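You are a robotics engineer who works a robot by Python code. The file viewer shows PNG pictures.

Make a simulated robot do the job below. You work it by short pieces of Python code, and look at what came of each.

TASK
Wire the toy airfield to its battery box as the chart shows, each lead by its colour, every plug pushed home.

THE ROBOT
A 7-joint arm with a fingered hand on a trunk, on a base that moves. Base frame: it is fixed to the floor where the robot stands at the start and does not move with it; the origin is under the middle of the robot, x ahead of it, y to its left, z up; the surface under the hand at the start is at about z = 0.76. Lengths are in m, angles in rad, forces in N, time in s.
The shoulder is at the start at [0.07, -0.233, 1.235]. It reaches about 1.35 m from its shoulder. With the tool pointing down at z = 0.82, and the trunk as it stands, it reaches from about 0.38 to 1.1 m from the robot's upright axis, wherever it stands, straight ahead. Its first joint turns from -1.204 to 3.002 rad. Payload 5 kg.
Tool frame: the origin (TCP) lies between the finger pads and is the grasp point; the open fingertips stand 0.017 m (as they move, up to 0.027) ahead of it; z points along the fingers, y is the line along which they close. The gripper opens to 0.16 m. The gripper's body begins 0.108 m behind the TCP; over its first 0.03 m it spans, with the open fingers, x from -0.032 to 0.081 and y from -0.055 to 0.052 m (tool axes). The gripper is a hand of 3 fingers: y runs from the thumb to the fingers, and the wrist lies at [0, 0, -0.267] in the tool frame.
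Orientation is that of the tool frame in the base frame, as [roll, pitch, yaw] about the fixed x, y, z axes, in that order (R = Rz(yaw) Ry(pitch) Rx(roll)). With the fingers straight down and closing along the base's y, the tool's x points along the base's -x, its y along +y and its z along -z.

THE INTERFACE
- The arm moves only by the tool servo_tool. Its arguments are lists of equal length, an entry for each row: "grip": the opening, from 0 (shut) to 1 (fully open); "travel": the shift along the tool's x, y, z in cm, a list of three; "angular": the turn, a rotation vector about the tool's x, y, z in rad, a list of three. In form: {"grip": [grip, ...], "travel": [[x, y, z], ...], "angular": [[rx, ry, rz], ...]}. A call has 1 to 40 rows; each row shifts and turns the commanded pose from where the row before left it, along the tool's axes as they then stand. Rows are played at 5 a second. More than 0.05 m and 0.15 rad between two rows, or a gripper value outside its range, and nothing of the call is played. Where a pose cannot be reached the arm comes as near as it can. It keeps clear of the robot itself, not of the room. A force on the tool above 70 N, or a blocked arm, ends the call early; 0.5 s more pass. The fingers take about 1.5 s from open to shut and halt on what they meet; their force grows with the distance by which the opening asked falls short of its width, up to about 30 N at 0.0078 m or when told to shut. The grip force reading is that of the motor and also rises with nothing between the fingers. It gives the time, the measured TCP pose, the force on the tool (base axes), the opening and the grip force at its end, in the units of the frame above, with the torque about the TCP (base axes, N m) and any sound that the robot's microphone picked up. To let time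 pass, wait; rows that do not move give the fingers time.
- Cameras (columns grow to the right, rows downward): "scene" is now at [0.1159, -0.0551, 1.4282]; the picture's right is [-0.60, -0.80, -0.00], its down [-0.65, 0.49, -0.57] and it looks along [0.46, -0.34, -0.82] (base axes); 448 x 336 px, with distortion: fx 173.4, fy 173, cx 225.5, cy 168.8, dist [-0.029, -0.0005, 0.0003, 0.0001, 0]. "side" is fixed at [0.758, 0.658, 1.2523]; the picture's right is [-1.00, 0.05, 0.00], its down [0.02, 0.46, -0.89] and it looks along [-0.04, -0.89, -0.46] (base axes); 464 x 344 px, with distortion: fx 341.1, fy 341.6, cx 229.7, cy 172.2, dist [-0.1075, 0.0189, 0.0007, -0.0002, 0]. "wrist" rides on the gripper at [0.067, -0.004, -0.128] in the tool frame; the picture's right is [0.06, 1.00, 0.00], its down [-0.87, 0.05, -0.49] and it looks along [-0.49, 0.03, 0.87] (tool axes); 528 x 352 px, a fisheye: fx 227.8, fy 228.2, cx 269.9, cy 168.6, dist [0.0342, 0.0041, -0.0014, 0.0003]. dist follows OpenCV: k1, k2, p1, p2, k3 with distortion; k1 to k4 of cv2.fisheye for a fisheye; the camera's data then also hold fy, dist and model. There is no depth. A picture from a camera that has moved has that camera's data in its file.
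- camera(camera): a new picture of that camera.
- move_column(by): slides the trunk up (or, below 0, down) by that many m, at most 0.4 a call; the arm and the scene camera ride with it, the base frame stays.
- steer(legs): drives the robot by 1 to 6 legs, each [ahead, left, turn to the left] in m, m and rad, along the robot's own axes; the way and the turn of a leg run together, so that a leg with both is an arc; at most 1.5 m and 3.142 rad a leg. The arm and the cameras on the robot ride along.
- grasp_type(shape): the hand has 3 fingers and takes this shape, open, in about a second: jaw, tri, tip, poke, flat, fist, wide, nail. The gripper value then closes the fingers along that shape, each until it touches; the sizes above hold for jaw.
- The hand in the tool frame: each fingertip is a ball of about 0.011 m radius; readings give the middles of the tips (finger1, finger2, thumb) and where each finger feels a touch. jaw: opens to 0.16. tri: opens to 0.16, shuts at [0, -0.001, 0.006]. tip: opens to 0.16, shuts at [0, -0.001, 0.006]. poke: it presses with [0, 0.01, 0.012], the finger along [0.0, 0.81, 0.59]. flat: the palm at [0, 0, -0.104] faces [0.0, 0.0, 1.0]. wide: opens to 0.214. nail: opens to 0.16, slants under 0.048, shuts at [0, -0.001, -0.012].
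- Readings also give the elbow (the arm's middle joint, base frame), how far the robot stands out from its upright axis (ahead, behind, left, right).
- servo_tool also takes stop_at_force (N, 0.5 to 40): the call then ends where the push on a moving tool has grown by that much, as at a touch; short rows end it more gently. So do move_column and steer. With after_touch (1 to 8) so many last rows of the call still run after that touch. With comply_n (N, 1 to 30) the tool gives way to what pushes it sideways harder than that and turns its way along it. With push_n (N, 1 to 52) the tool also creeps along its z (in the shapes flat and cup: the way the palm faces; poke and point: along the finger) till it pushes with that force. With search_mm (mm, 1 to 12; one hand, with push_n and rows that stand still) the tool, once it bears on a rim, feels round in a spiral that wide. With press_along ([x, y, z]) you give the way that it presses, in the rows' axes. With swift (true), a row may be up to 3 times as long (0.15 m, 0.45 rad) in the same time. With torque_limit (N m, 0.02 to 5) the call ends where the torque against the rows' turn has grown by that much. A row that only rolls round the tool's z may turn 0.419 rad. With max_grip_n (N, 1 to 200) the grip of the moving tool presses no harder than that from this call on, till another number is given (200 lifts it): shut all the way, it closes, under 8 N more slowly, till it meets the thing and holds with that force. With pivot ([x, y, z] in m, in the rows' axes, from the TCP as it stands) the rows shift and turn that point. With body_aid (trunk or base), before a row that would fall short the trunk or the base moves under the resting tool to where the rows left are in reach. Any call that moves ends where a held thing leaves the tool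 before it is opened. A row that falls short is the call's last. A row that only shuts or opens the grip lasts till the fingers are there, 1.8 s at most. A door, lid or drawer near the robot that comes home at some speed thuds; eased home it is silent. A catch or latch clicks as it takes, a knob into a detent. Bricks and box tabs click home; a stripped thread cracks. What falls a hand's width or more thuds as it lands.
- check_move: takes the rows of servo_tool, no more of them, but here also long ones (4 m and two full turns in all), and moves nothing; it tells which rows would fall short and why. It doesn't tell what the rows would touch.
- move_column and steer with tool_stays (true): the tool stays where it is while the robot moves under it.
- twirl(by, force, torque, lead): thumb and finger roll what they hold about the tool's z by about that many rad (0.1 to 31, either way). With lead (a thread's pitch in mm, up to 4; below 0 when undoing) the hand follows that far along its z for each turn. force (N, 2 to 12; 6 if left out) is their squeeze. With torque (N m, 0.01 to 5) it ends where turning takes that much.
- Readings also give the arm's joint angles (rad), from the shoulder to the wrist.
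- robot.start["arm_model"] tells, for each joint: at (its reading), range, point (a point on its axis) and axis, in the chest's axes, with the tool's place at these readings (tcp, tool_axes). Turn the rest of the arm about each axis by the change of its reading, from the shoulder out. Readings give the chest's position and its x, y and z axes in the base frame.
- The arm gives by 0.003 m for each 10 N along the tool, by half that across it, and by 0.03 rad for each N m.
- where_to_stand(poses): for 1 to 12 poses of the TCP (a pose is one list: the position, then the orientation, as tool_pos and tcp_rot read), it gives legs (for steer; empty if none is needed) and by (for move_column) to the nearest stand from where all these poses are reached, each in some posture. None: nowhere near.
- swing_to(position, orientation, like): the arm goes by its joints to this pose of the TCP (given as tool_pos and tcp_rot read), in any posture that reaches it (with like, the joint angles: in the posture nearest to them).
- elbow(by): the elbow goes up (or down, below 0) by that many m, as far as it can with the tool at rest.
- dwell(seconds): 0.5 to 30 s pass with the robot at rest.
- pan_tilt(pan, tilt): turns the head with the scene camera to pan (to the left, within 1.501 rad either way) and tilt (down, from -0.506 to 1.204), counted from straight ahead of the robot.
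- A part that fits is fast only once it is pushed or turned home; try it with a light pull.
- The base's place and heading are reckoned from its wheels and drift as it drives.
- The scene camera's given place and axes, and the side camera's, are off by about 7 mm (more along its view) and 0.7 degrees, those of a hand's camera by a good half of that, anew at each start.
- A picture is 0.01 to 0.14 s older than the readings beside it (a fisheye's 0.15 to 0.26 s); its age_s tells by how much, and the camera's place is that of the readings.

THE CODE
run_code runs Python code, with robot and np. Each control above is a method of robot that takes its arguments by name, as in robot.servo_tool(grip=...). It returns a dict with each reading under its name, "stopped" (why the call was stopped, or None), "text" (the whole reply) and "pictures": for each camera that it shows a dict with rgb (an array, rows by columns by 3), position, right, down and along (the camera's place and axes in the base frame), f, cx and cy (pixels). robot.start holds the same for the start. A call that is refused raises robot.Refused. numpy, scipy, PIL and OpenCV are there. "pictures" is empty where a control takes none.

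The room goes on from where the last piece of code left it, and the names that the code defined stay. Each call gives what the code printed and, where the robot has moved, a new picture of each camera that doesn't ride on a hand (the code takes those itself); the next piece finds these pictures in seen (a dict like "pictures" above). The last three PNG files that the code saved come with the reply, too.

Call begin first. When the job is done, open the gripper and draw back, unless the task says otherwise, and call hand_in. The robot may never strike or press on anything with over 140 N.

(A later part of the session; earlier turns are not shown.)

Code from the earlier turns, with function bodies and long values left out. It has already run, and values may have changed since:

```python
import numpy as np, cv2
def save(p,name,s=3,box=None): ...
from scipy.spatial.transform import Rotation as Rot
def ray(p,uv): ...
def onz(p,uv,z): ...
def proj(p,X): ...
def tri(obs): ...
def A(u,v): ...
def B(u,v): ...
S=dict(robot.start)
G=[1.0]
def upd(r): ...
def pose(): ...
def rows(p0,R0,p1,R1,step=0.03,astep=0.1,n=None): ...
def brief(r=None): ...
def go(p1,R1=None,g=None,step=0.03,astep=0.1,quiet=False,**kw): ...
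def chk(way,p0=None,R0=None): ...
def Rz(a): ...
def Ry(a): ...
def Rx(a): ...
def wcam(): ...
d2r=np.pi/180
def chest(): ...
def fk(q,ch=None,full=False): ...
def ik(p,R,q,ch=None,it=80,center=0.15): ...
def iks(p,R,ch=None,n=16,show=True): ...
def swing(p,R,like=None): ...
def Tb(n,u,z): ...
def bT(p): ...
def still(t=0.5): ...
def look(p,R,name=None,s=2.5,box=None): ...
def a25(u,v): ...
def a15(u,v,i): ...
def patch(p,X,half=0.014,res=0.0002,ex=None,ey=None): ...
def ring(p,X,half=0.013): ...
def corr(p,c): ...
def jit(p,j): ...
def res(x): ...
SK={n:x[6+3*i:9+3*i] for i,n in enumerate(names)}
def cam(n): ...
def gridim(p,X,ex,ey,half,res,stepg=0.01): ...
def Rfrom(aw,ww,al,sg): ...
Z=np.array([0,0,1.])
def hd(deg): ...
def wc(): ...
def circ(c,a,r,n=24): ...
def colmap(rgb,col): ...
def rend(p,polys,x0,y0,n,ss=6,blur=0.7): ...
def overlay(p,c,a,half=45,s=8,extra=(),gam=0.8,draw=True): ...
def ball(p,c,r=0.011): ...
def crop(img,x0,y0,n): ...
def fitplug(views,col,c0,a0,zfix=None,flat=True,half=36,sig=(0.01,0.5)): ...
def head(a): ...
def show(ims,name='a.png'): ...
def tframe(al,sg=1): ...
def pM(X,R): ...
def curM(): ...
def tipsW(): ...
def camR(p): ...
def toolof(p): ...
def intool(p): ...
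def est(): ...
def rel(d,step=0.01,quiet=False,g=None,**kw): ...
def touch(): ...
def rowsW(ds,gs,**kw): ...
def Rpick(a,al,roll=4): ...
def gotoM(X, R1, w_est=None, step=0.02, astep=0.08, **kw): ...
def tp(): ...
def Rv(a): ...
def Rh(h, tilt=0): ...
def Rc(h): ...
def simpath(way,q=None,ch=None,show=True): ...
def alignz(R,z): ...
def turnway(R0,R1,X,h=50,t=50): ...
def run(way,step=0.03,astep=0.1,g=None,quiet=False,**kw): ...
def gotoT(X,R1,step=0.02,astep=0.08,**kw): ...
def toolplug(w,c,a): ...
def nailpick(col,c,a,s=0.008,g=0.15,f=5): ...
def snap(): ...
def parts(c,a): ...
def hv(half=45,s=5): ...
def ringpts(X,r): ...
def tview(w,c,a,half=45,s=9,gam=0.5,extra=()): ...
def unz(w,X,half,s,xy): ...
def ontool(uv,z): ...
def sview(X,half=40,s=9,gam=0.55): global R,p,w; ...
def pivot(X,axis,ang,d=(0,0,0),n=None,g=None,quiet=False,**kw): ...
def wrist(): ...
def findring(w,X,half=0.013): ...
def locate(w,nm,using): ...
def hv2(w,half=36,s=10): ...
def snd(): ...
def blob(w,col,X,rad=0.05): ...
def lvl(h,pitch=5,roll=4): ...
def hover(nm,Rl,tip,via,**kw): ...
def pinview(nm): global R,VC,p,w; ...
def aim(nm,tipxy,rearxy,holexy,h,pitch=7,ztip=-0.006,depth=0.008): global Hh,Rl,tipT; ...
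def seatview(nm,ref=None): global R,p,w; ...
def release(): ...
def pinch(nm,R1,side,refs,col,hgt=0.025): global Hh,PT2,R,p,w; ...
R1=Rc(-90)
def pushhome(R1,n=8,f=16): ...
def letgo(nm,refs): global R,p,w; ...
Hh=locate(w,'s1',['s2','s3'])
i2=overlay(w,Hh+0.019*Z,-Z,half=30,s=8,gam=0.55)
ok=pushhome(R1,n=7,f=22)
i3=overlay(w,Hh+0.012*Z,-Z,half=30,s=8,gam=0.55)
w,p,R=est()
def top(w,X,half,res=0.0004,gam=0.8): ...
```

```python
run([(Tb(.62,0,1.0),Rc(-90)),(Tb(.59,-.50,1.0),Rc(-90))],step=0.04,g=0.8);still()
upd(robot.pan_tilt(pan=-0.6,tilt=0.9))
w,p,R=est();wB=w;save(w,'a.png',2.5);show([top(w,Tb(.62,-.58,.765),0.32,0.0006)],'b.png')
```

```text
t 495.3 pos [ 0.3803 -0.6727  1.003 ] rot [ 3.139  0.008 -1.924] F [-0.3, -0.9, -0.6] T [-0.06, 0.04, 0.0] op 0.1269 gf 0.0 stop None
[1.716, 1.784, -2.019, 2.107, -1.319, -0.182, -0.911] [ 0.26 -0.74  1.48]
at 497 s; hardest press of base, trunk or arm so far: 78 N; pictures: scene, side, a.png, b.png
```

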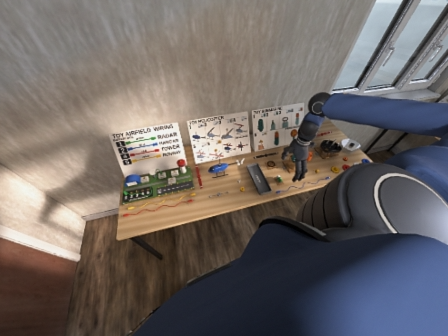

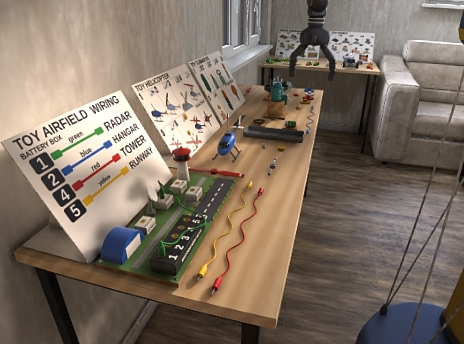

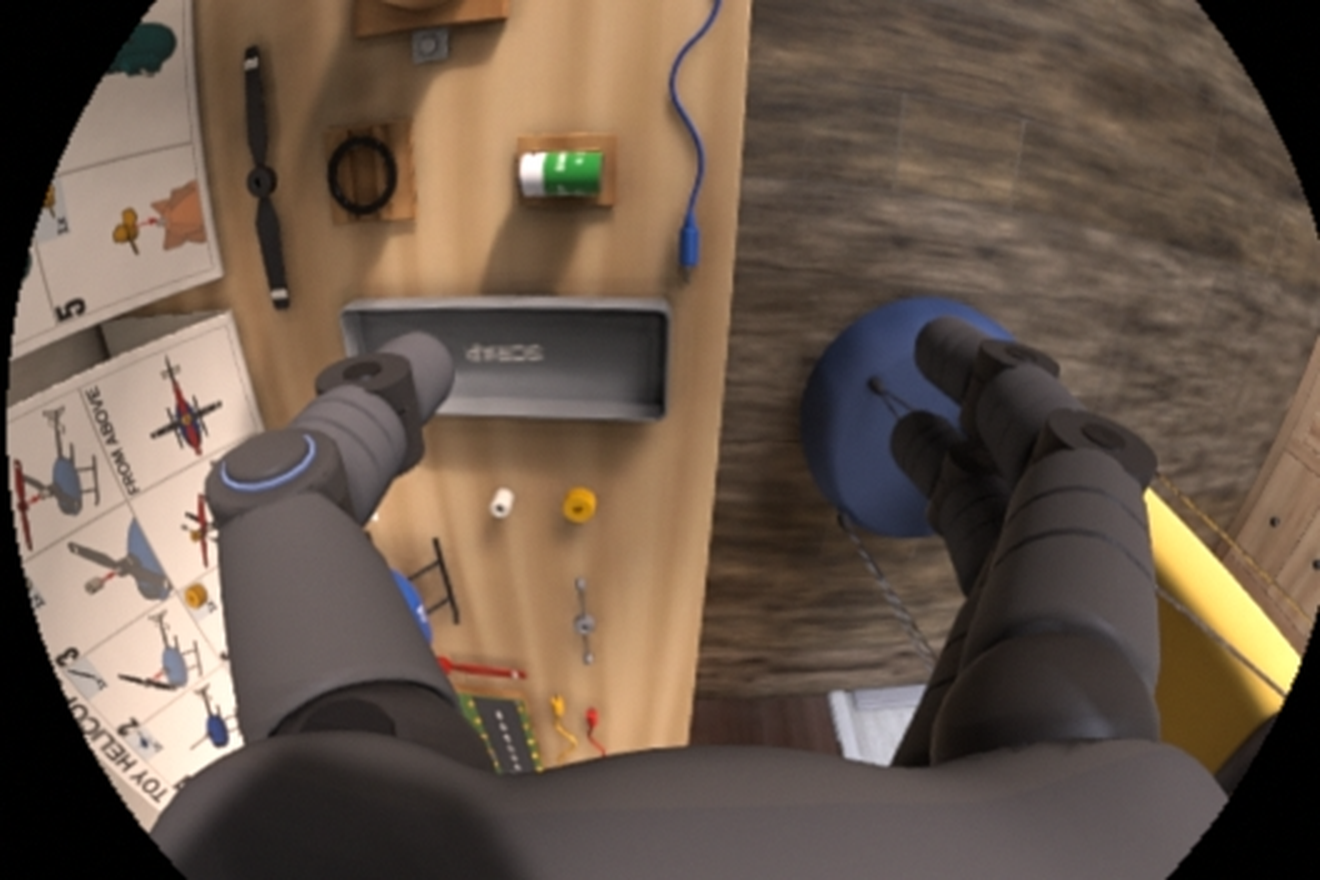

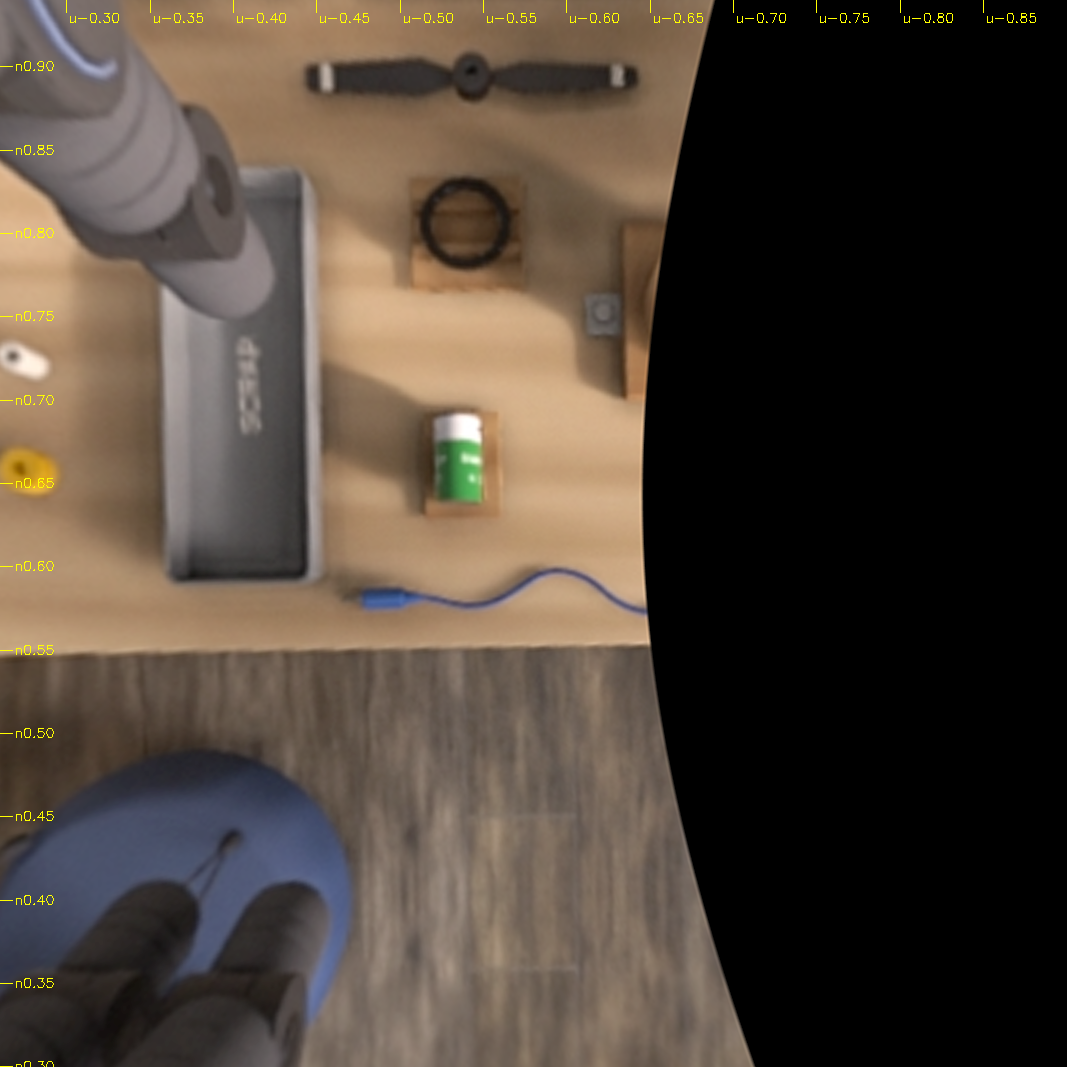

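```python
go(Tb(.58,-.72,1.0),Rc(-90),quiet=True);still();w,p,R=est();wC=w
show([top(w,Tb(.66,-.72,.765),0.26,0.0005)])
Rt=Rc(-90)
way=[(Tb(.581,-.49,.80),Rt),(Tb(.581,-.49,.76),Rt),(Tb(.59,-.52,.86),Rt),(Tb(.60,-.62,1.03),Rt),(Tb(.60,-.78,1.17),Rt),(Tb(.60,-.80,1.25),Rt),(Tb(.62,-.4,1.25),Rt),(Tb(.62,0.0,1.25),Rt),(Tb(.62,0.05,1.17),Rt),(Tb(.61,0.25,1.0),Rt),(Tb(.60,0.38,.78),Rt)]
chk(way);print(S['trunk travel left (down, up)'])
```

```text
21 would fall short: row 18, 19, 20, 21 (row 18: joint 1, 2 at its end (1 is at the shoulder); short by 0.086 m and 0.0 rad; another posture of the arm reaches the last pose; with body_aid the robot looks for a place from which the rows are in reach)
fingertips at the last pose, as now bent (base frame): [[0.618, 0.163, 0.776], [0.629, 0.191, 0.776], [0.765, 0.125, 0.778]]
[-0.899, 0.041]
at 500 s; hardest press of base, trunk or arm so far: 78 N; pictures: scene, side, a.png
```

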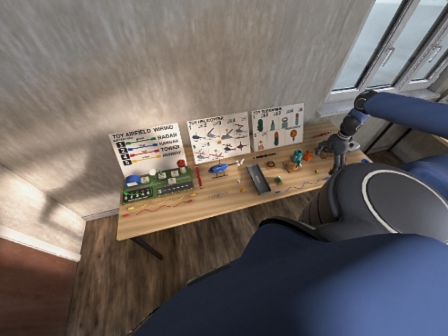

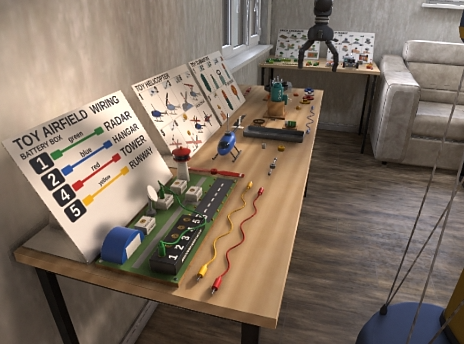

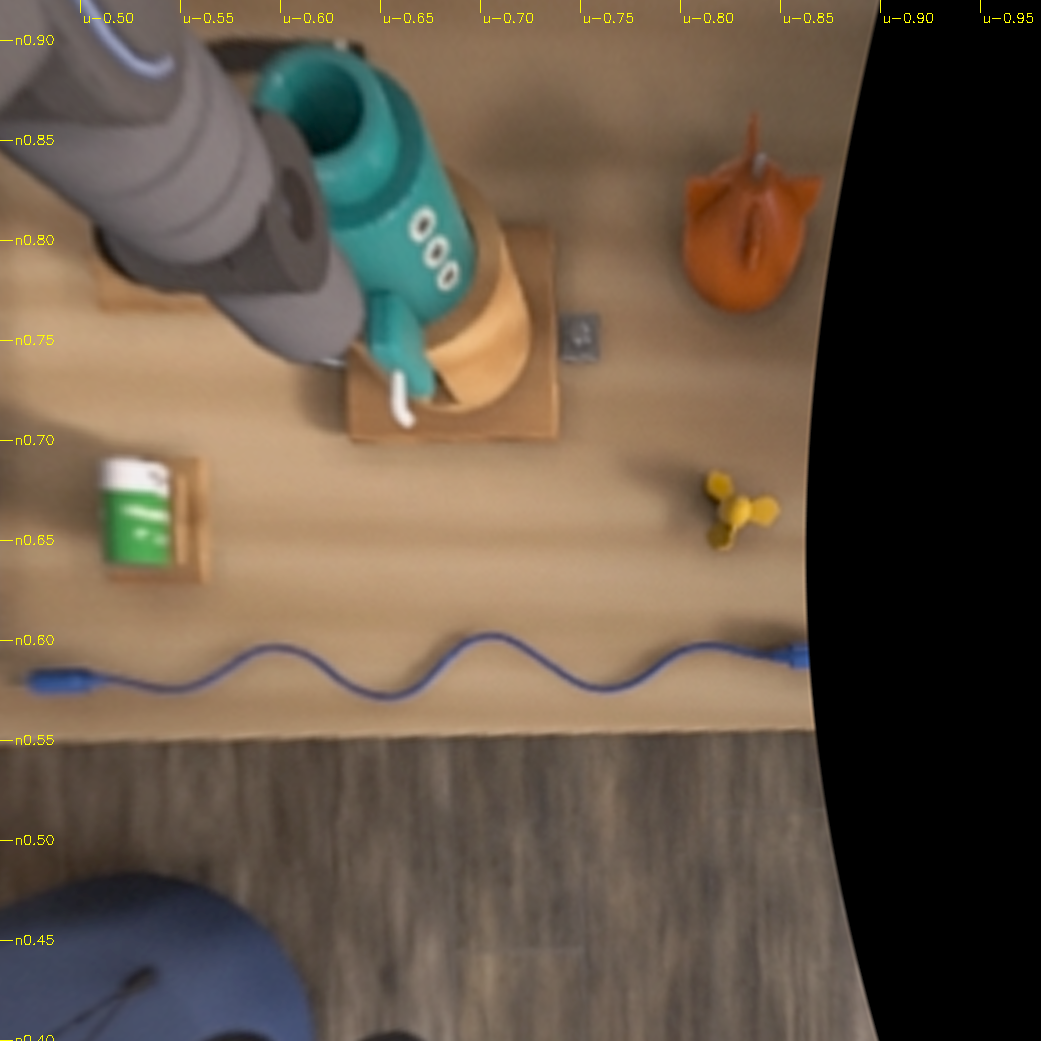

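```python
go(Tb(.581,-.49,.82),Rt);print(S['joint angles'],S['elbow'])
def chks(way):
    p0,R0=pose(); T=[];Aa=[]
    for p1,R1_ in way:
        t,a=rows(p0,R0,np.array(p1,float),R1_,0.10,0.3);T+=t;Aa+=a;p0,R0=np.array(p1,float),R1_
    r=robot.check_move(grip=[G[0]]*len(T),travel=T,angular=Aa); return len(T),r['text'].split('\n')[0][:150]
for tl in (0,30,55):
  for nn in (0.62,0.70):
    Ra=Rot.from_rotvec(hd(90)*-tl*d2r).as_matrix()@Rt     # fingers tipped towards +n
    way=[(Tb(.581,-.49,.76),Rt),(Tb(.59,-.52,.86),Rt),(Tb(.60,-.62,1.03),Ra),(Tb(.60,-.74,1.15),Ra),(Tb(.60,-.74,1.23),Ra),(Tb(nn,-.4,1.23),Ra),(Tb(.62,0.03,1.23),Ra),(Tb(.62,0.08,1.14),Ra),(Tb(.61,0.25,0.98),Ra),(Tb(.60,0.38,.78),Rt)]
    print(tl,nn,np.round(bT(Ra[:,2]),2),chks(way))
```

```text
t 502.8 pos [ 0.3791 -0.6586  0.8202] rot [ 3.141  0.003 -1.918] F [-0.7, 0.1, 0.4] T [-0.03, 0.0, 0.01] op 0.127 gf 0.0 stop None
[1.37, 1.555, -2.187, 1.929, -0.789, -0.265, -0.96] [0.1038, -0.7929, 1.4815]
0 0.62 [ 0.  0. -1.] (25, 'would fall short: row 20, 21, 22, 23, 24, 25 (row 20: joint 1, 2 at its end (1 is at the shoulder); short by 0.077 m and 0.0 rad; another posture of t')
0 0.7 [ 0.  0. -1.] (25, 'would fall short: row 20, 21, 22, 23, 24, 25 (row 20: joint 1, 2 at its end (1 is at the shoulder); short by 0.077 m and 0.0 rad; another posture of t')
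30 0.62 [ 0.5  -0.   -0.87] (25, 'would fall short: row 12, 13, 14, 15, 16, 17, 18, 19, 20, 21, 22, 23, 24, 25 (row 12: joint 4 at its end (1 is at the shoulder); short by 0.02 m and 0')
30 0.7 [ 0.5  -0.   -0.87] (25, 'would fall short: row 14, 15, 16, 17, 18, 19, 20, 21, 22, 23, 24, 25 (row 14: joint 2, 4 at its end (1 is at the shoulder); short by 0.053 m and 0.0 r')
55 0.62 [ 0.82 -0.   -0.57] (28, 'would fall short: row 13, 14, 15, 16, 17, 18, 19, 20, 21, 22, 23, 24, 25, 26, 27, 28 (row 13: joint 4 at its end (1 is at the shoulder); short by 0.00')
55 0.7 [ 0.82 -0.   -0.57] (28, 'would fall short: row 15, 16, 17, 18, 19, 20, 21, 22, 23, 24, 25, 26, 27, 28 (row 15: joint 4 at its end (1 is at the shoulder); short by 0.082 m and ')
at 503 s; hardest press of base, trunk or arm so far: 78 N; pictures: scene, side
```

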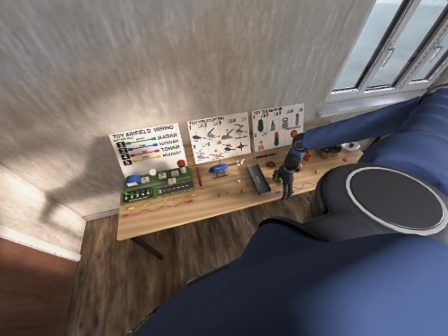

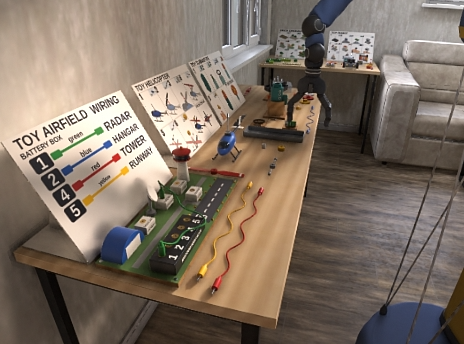

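```python
print(chks([(Tb(.581,-.49,.76),Rt),(Tb(.574,-.49,.84),Rt),(Tb(.572,0.0,.84),Rt),(Tb(.60,0.2,.82),Rt),(Tb(.605,0.39,.77),Rt)]))
for nm_,uv in [('flybar',(580,583)),('flybar',(589,660)),('nut',(579,505))]: print(nm_,bT(onz(wB,a25(*uv),0.765)))
go(Tb(.581,-.49,.86),Rt,quiet=True)
upd(robot.grasp_type(shape='nail'));rowsW([[0,0,0]],[0.16],max_grip_n=200);rowsW([[0,0,0]]*3,[0.16]*3)
go(Tb(.581,-.49,.81),Rt,quiet=True);still();w,p,R=est()
c2,a2=fitplug([w],'blue',Tb(.581,-.489,.766),hd(90),zfix=0.766);print(bT(c2),head(a2))
show([overlay(w,c2,a2,half=110,s=4,gam=0.7)])
```

```text
(12, 'every row is in reach')
flybar [ 0.6608 -0.1845  0.765 ]
flybar [ 0.6577 -0.0665  0.765 ]
nut [ 0.6575 -0.2762  0.765 ]
t 507.9 pos [ 0.3771 -0.6589  0.8595] rot [ 3.141  0.003 -1.918] F [-0.9, 0.2, -0.2] T [0.01, -0.02, 0.01] op 0.0252 gf 0.0 stop None
t 508.7 pos [ 0.3772 -0.6589  0.8595] rot [ 3.141  0.003 -1.918] F [-0.1, -0.9, 0.0] T [-0.03, 0.0, 0.0] op 0.0258 gf 0.1 stop None
[ 0.5793 -0.4907  0.766 ] 92.14071275931671
at 511 s; hardest press of base, trunk or arm so far: 78 N; pictures: scene, side, a.png
```

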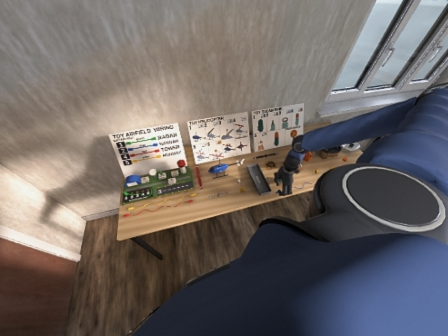

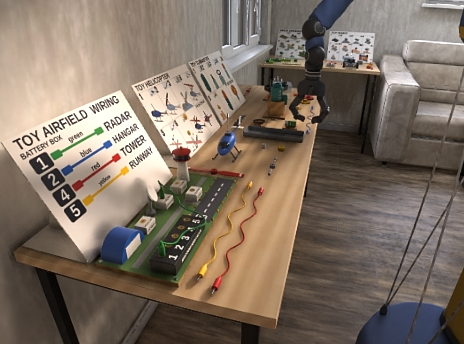

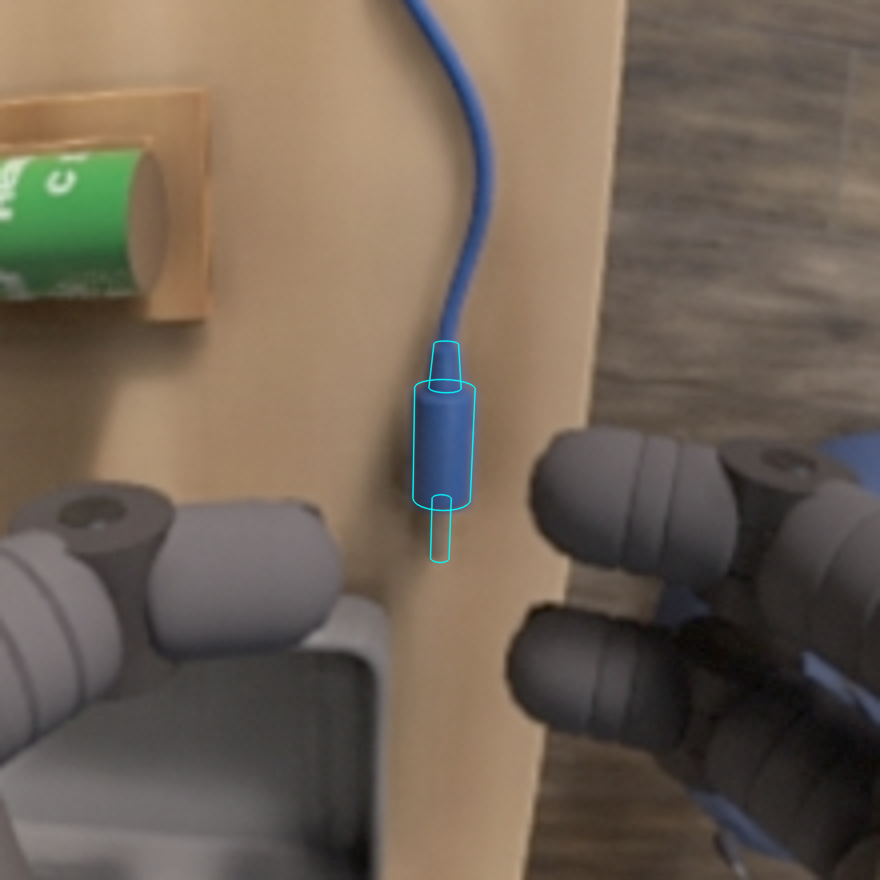

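```python
def closenail(f=15):
    rowsW([[0,0,0]]*8,[0.15]*8,push_n=3);tp()
    if 'touch:' not in S['text'] or S['wrist_force'][2]<1.5: rowsW([[0,0,0]]*6,[0.15]*6,push_n=3);tp()
    rowsW([[0,0,0]]*8,[0.0]*8,push_n=3,max_grip_n=f);tp()
    i2=hv(45,5)
    rel([0,0,0.012],step=0.006);tp();i3=hv(45,5)
    return [i2,i3]
c2,a2,i1=nailpick('blue',c2,a2,s=0.0)
ims=closenail(15);show([cv2.resize(i1,(450,450))]+ims)
```

```text
plug [ 0.5803 -0.4914  0.766 ] 92.47408649037267 (array([ 0.    , -0.0008,  0.0126]), array([-1.    ,  0.0054, -0.0053]))
plug [ 0.5787 -0.4899  0.766 ] 93.44398662389905 (array([-0.0007,  0.0003, -0.0008]), array([-0.9999,  0.013 ,  0.0035]))
t 516.5 pos [ 0.3752 -0.6595  0.7591] rot [ 3.139  0.005 -1.875] F [0.3, 0.0, -0.7] T [0.01, 0.0, 0.01] op 0.025 gf 0.0 stop None
[[0.0151, 0.0226, -0.0122], [-0.0149, 0.0229, -0.0121], [-0.0003, -0.0243, -0.0127]] no touch
t 518.3 pos [ 0.3757 -0.6591  0.7589] rot [ 3.139  0.005 -1.875] F [0.4, 0.5, 3.3] T [-0.02, -0.04, -0.02] op 0.0236 gf 0.0 stop None
[[0.0151, 0.022, -0.0116], [-0.0153, 0.0226, -0.0108], [-0.0003, -0.0243, -0.0127]] [[0.0184, 0.0171, -0.0002], [-0.012, 0.0171, -0.001], [0.0009, -0.0244, -0.0006]]
t 520.1 pos [ 0.3754 -0.6595  0.7578] rot [ 3.139  0.005 -1.875] F [-1.6, -0.6, 4.6] T [0.03, 0.03, 0.06] op 0.0065 gf 15.0 stop None
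[[0.0148, 0.0124, -0.0113], [-0.0149, 0.0122, -0.0116], [-0.0004, -0.0154, -0.0136]] [[0.0118, 0.0062, -0.0075], [-0.0126, 0.0075, -0.0069], [0.0004, -0.0071, -0.0107]]
t 521.1 pos [ 0.3744 -0.6597  0.769 ] rot [ 3.139  0.005 -1.875] F [0.0, 1.1, -0.4] T [-0.01, -0.02, 0.01] op 0.0062 gf 14.9 stop None
[[0.0148, 0.0124, -0.0113], [-0.0149, 0.0122, -0.0116], [-0.0004, -0.0154, -0.0136]] [[0.0107, 0.0048, -0.0098], [-0.012, 0.0054, -0.0096], [0.0003, -0.0069, -0.0112]]
at 521 s; hardest press of base, trunk or arm so far: 78 N; pictures: scene, side, a.png
```

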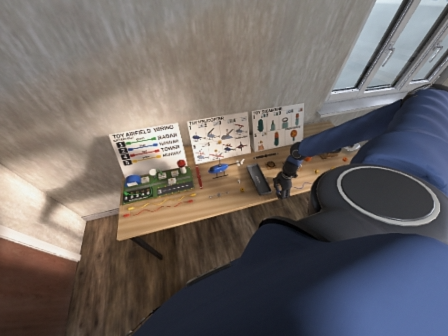

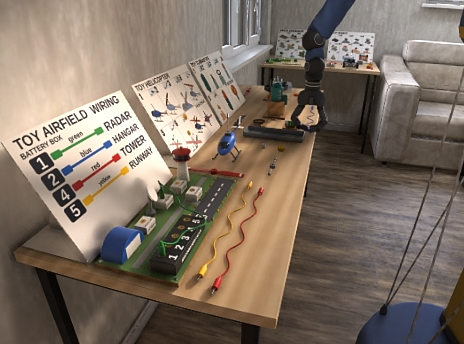

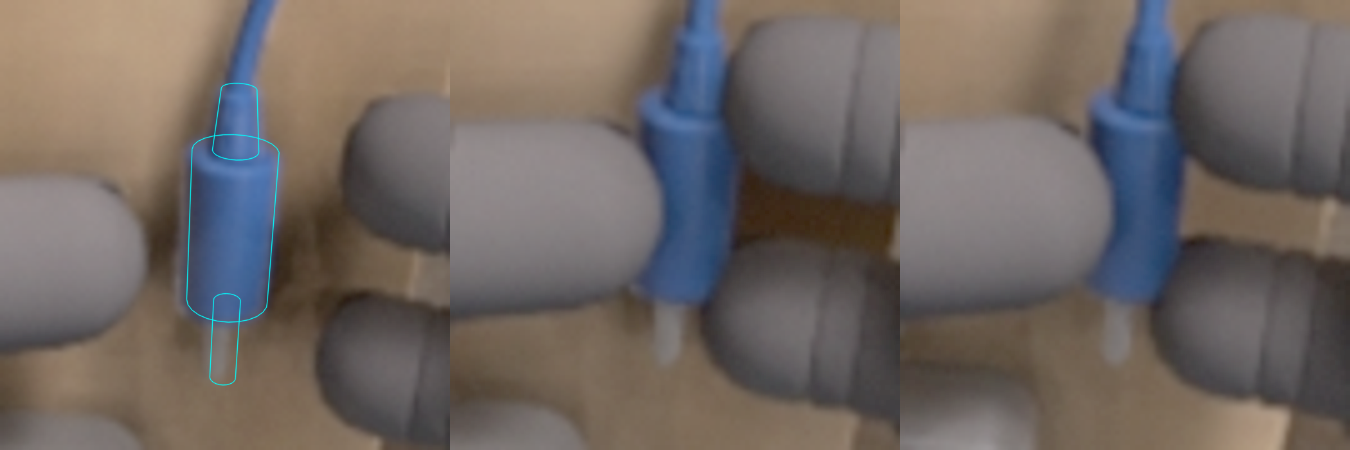

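```python
Rt=pose()[1]
run([(Tb(.576,-.49,.83),Rt),(Tb(.572,-.13,.83),Rt)],step=0.025);tp()
upd(robot.pan_tilt(pan=-0.5,tilt=0.9))
save(cam('side'),'a.png',8,(220,90,340,200));save(cam('scene'),'b.png',8,(200,140,360,230))
```

```text
t 525.2 pos [ 0.4921 -0.3152  0.8288] rot [ 3.139  0.003 -1.875] F [0.0, 0.5, -0.8] T [-0.06, 0.01, 0.0] op 0.005 gf 14.8 stop None
[1.246, 0.984, -1.974, 2.094, -1.044, -0.482, -0.251] [ 0.59 -0.51  1.39]
[[0.0148, 0.0124, -0.0113], [-0.0149, 0.0122, -0.0116], [-0.0001, -0.0167, -0.0128]] [[0.0111, 0.0051, -0.01], [-0.0131, 0.0037, -0.009], [-0.0009, -0.0069, -0.0105]]
at 526 s; hardest press of base, trunk or arm so far: 78 N; pictures: scene, side, a.png, b.png
```

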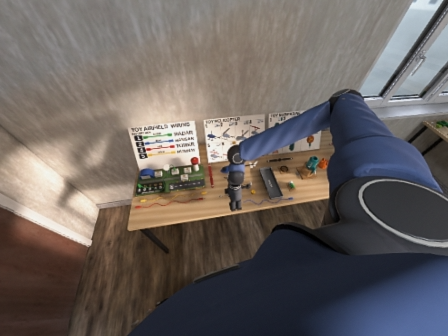

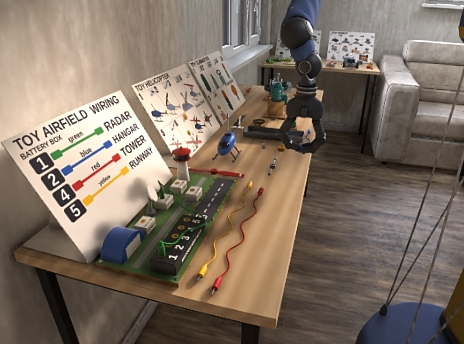

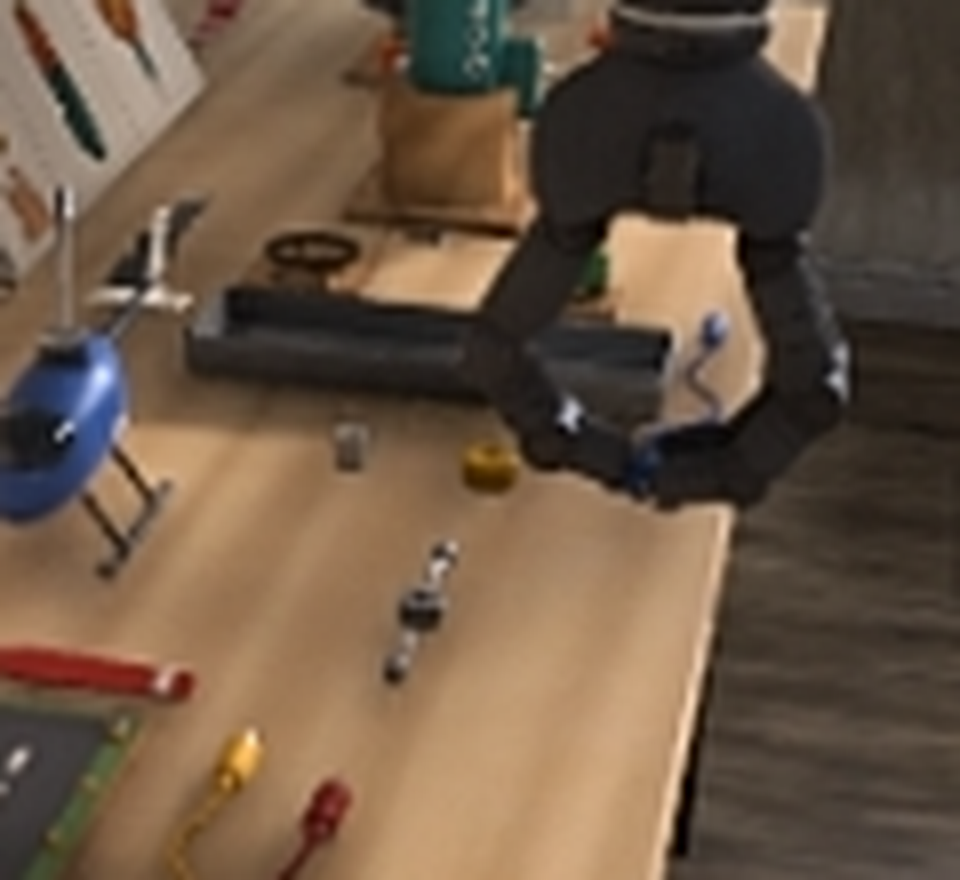

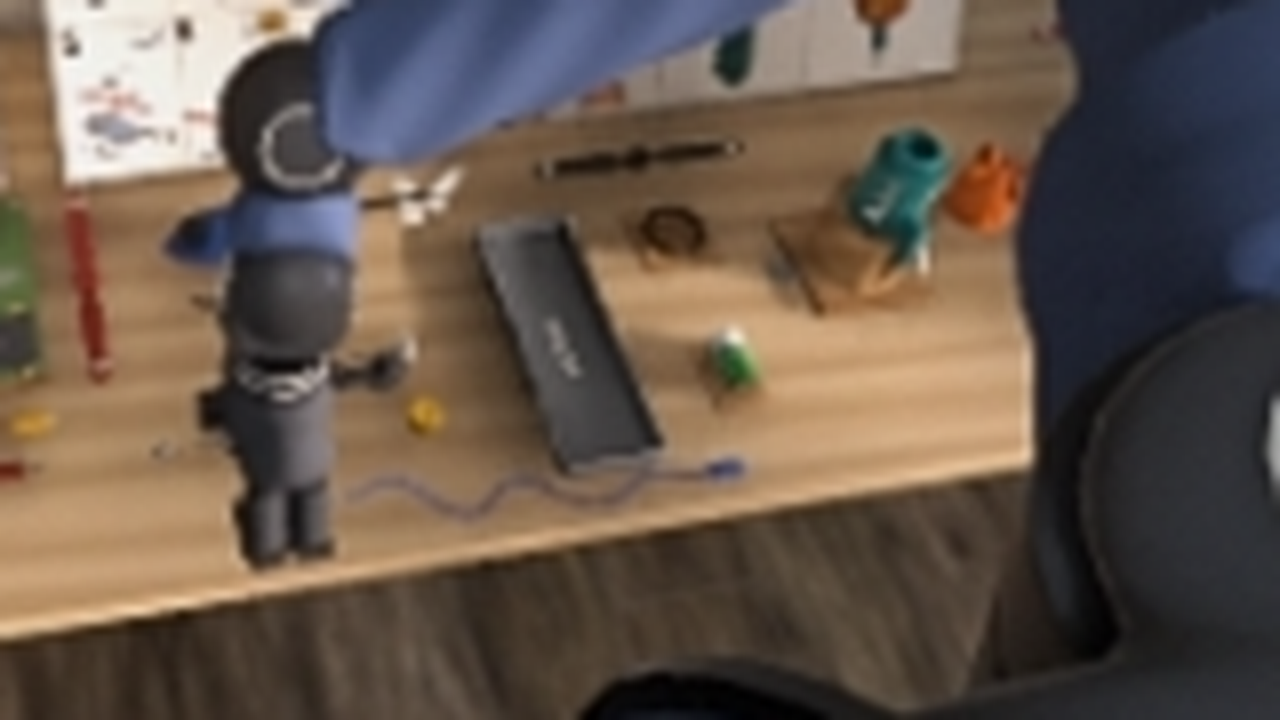

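```python
run([(Tb(.575,0.05,.83),Rt),(Tb(.60,0.22,.82),Rt),(Tb(.605,0.39,.785),Rt)],step=0.025);tp()
rel([0,0,-0.028],step=0.004,stop_at_force=2);tp()
rowsW([[0,0,0]]*3,[0.08,0.16,0.16]);rel([0,0,0.03],step=0.006,quiet=True);still()
upd(robot.pan_tilt(pan=-0.1,tilt=0.9))
w,p,R=est();c2,a2=blob(w,'blue',Tb(.605,.39,.766));c2,a2=fitplug([w],'blue',c2,a2,zfix=0.766);print(bT(c2),head(a2))
show([overlay(w,c2,a2,half=90,s=4,gam=0.7)]);save(cam('side'),'b.png',4,(110,100,350,330))
```

```text
t 531.3 pos [0.7011 0.1591 0.7853] rot [ 3.136  0.001 -1.874] F [-0.4, 0.3, -0.1] T [-0.05, 0.01, 0.01] op 0.0043 gf 15.1 stop None
[1.22, 0.045, -1.848, 1.286, -1.19, -0.258, -0.028] [ 0.63 -0.01  1.31]
[[0.0149, 0.0107, -0.0116], [-0.0156, 0.0109, -0.012], [-0.0001, -0.0167, -0.0128]] [[0.0119, 0.0046, -0.0089], [-0.0115, 0.0039, -0.0092], [-0.0005, -0.0067, -0.0099]]
t 533.6 pos [0.7023 0.1587 0.7598] rot [ 3.139  0.007 -1.874] F [-0.5, -0.5, 2.0] T [-0.03, 0.04, -0.02] op 0.0044 gf 15.1 stop stopped in row 8: the force on the tool changed by as much as was asked; the commanded pose now lies on the row's line, as far along as the tool got
[[0.0149, 0.0107, -0.0116], [-0.0156, 0.0109, -0.012], [-0.0001, -0.0167, -0.0128]] [[0.0116, 0.0054, -0.0093], [-0.012, 0.0035, -0.0093], [0.0002, -0.0064, -0.01]]
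t 535.3 pos [0.7021 0.1587 0.7593] rot [ 3.139  0.007 -1.874] F [0.3, 0.4, 0.4] T [-0.01, -0.01, 0.03] op 0.0244 gf 0.1 stop None
[0.608  0.3901 0.766 ] 89.92170764630812
at 539 s; hardest press of base, trunk or arm so far: 78 N; pictures: scene, side, a.png, b.png
```

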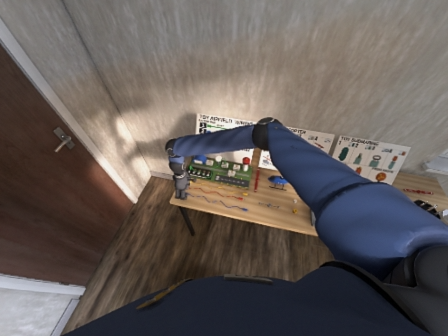

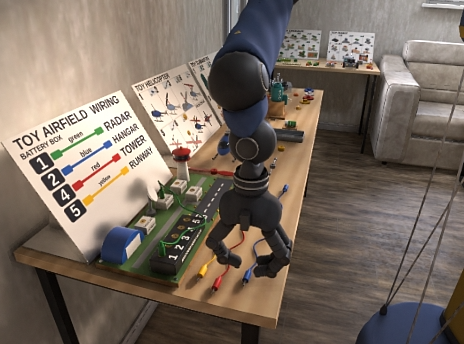

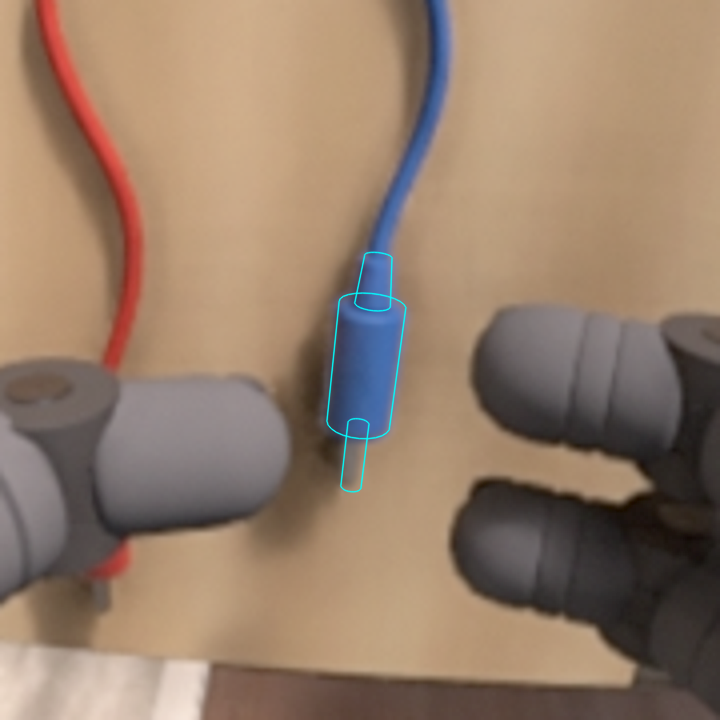

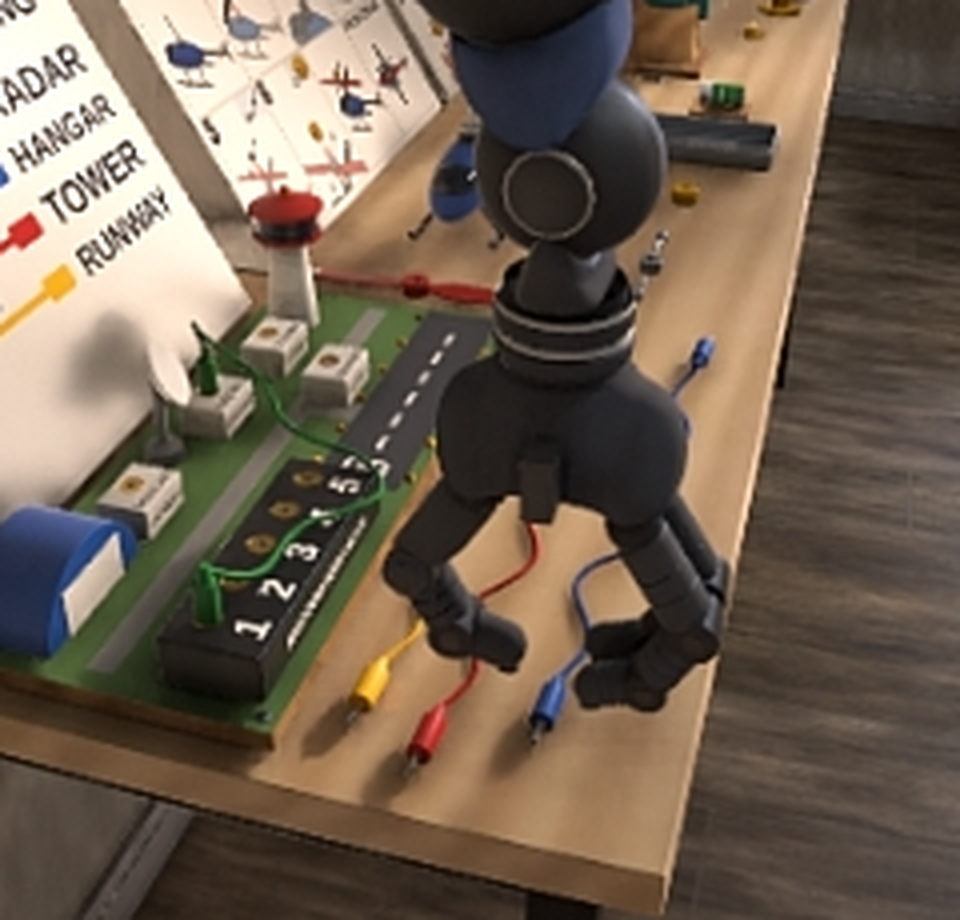

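```python
import inspect
save(cam('side'),'b.png',5,(110,150,350,330))
w=cam('wrist'); save(w,'a.png',2)
print(bT(pose()[0]), pose()[1])
```

```text
[0.6063 0.3888 0.7876] [[-0.2986 -0.9544 -0.0004]
 [-0.9544  0.2986  0.0075]
 [-0.007   0.0026 -1.    ]]
at 539 s; hardest press of base, trunk or arm so far: 78 N; pictures: b.png, a.png
```

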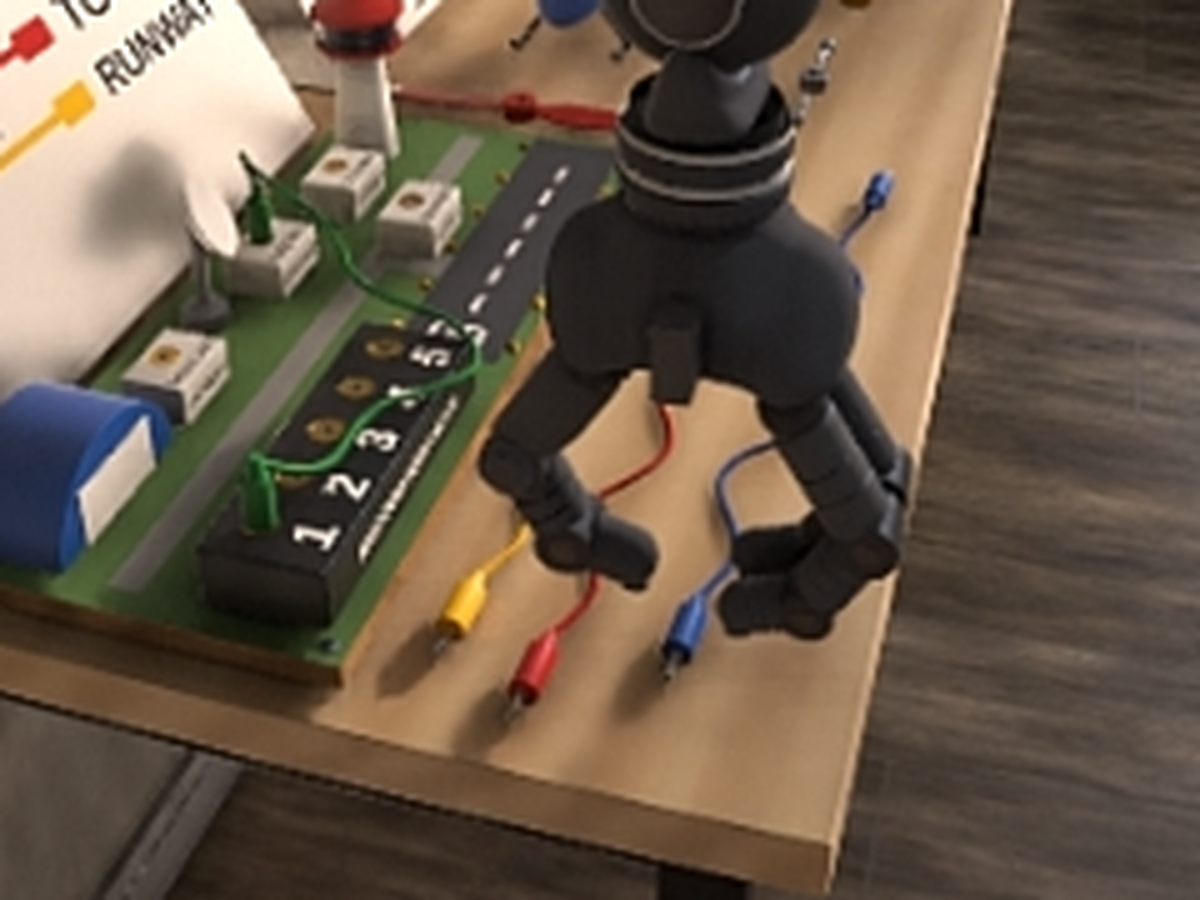

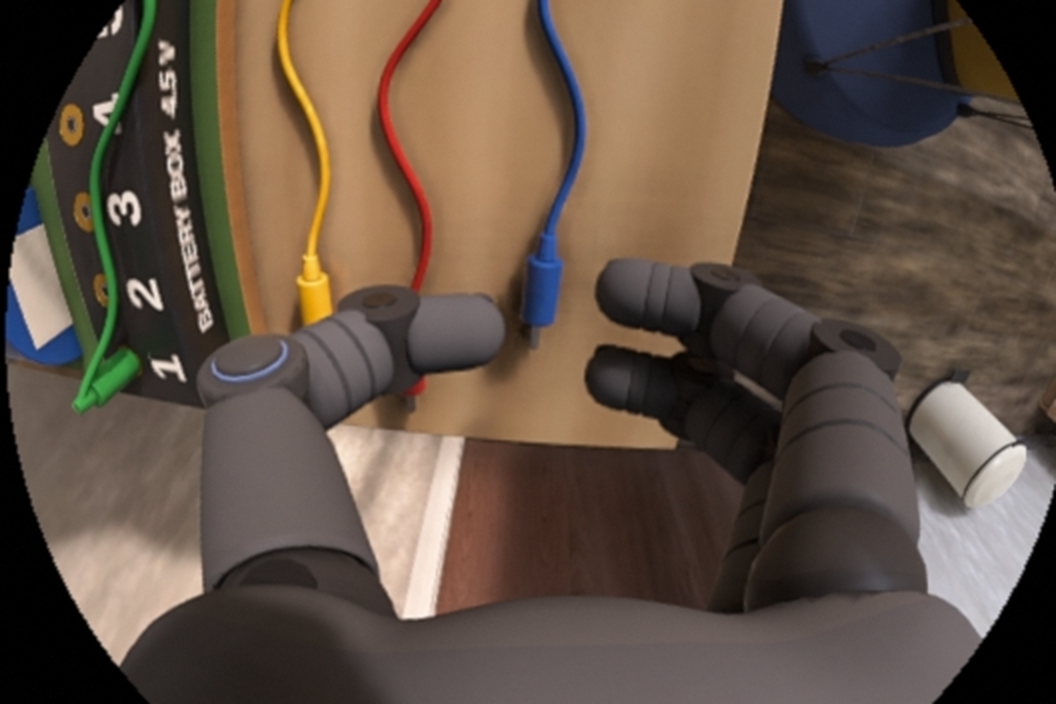

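```python
c2,a2,i1=nailpick('blue',c2,a2,s=0.008)
show([i1])
save(cam('side'),'b.png',5,(110,150,350,330))
```

```text
plug [0.6077 0.3896 0.766 ] 89.82426295310954 (array([-0.0066, -0.0014,  0.01  ]), array([-1.    , -0.0036, -0.0001]))
plug [0.6059 0.3895 0.766 ] 90.4428626726339 (array([-0.0094, -0.001 , -0.0015]), array([-0.9999,  0.0107, -0.0039]))
t 543.5 pos [0.6979 0.1505 0.7599] rot [ 3.141 -0.004 -1.924] F [-0.2, -0.5, 0.3] T [0.01, -0.02, 0.0] op 0.0244 gf 0.1 stop None
[[0.0151, 0.0223, -0.0112], [-0.0146, 0.0225, -0.0111], [-0.0002, -0.0238, -0.0124]] no touch
at 544 s; hardest press of base, trunk or arm so far: 78 N; pictures: scene, side, a.png, b.png
```

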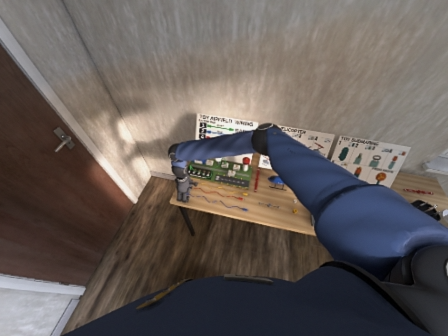

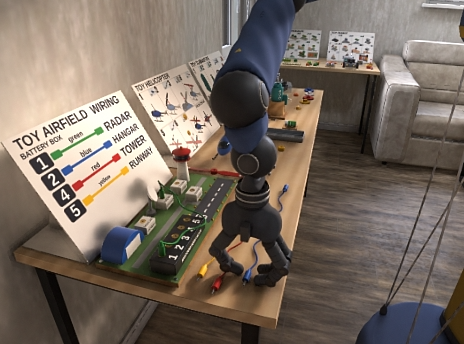

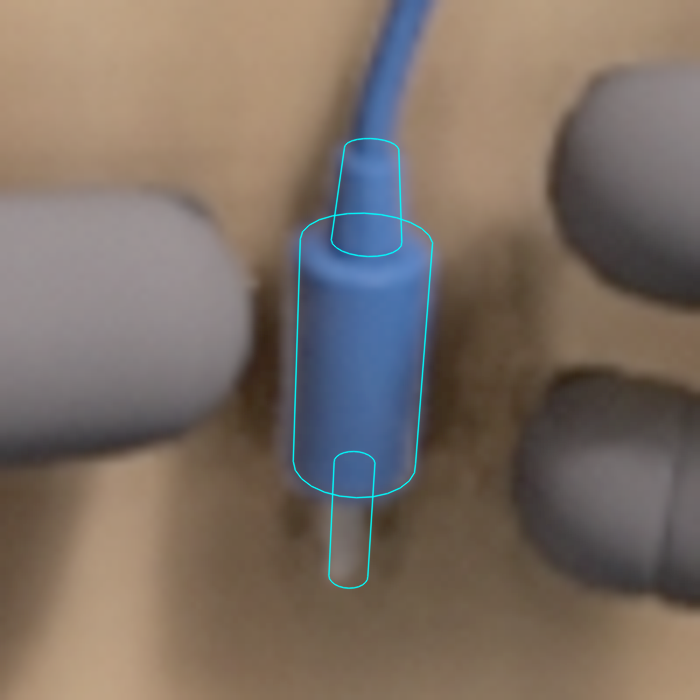

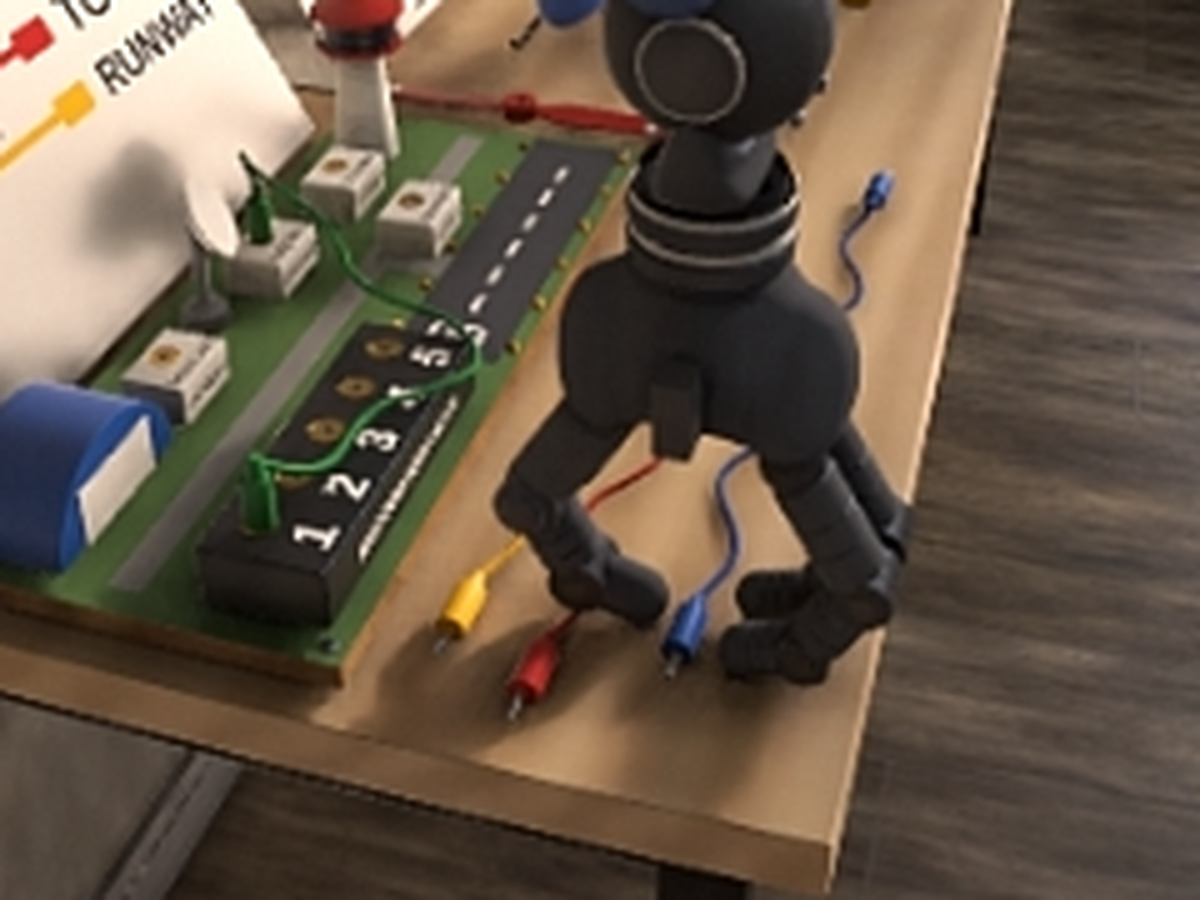

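```python
Rl=lvl(45);tipT0=np.array([-0.032,-0.002,-0.006])
Xg=Tb(.69,.37,.87)
via=[(Tb(.62,.385,.81),pose()[1]),(Xg,pose()[1])]+turnway(pose()[1],Rl,Xg)
way=via+[(SK['s2']+0.03*Z-Rl@tipT0,Rl),(SK['s2']+0.010*Z-Rl@tipT0,Rl),(SK['s2']-0.008*Z-Rl@tipT0,Rl)]
print(SK.keys())
print(chk(way))
```

```text
dict_keys(['s1', 's2', 's3', 's4', 's5', 'hangar', 'radar', 'tower', 'runway'])
27 every row is in reach
fingertips at the last pose, as now bent (base frame): [[0.871, 0.077, 0.843], [0.871, 0.074, 0.813], [0.85, 0.117, 0.824]]
{'stopped': None, 'text': 'every row is in reach\nfingertips at the last pose, as now bent (base frame): [[0.871, 0.077, 0.843], [0.871, 0.074, 0.813], [0.85, 0.117, 0.824]]', 'every row is in reach': '', 'fingertips at the last pose, as now bent (base frame)': [[0.871, 0.077, 0.843], [0.871, 0.074, 0.813], [0.85, 0.117, 0.824]], 'pictures': {}}
at 544 s; hardest press of base, trunk or arm so far: 78 N; pictures: scene, side
```

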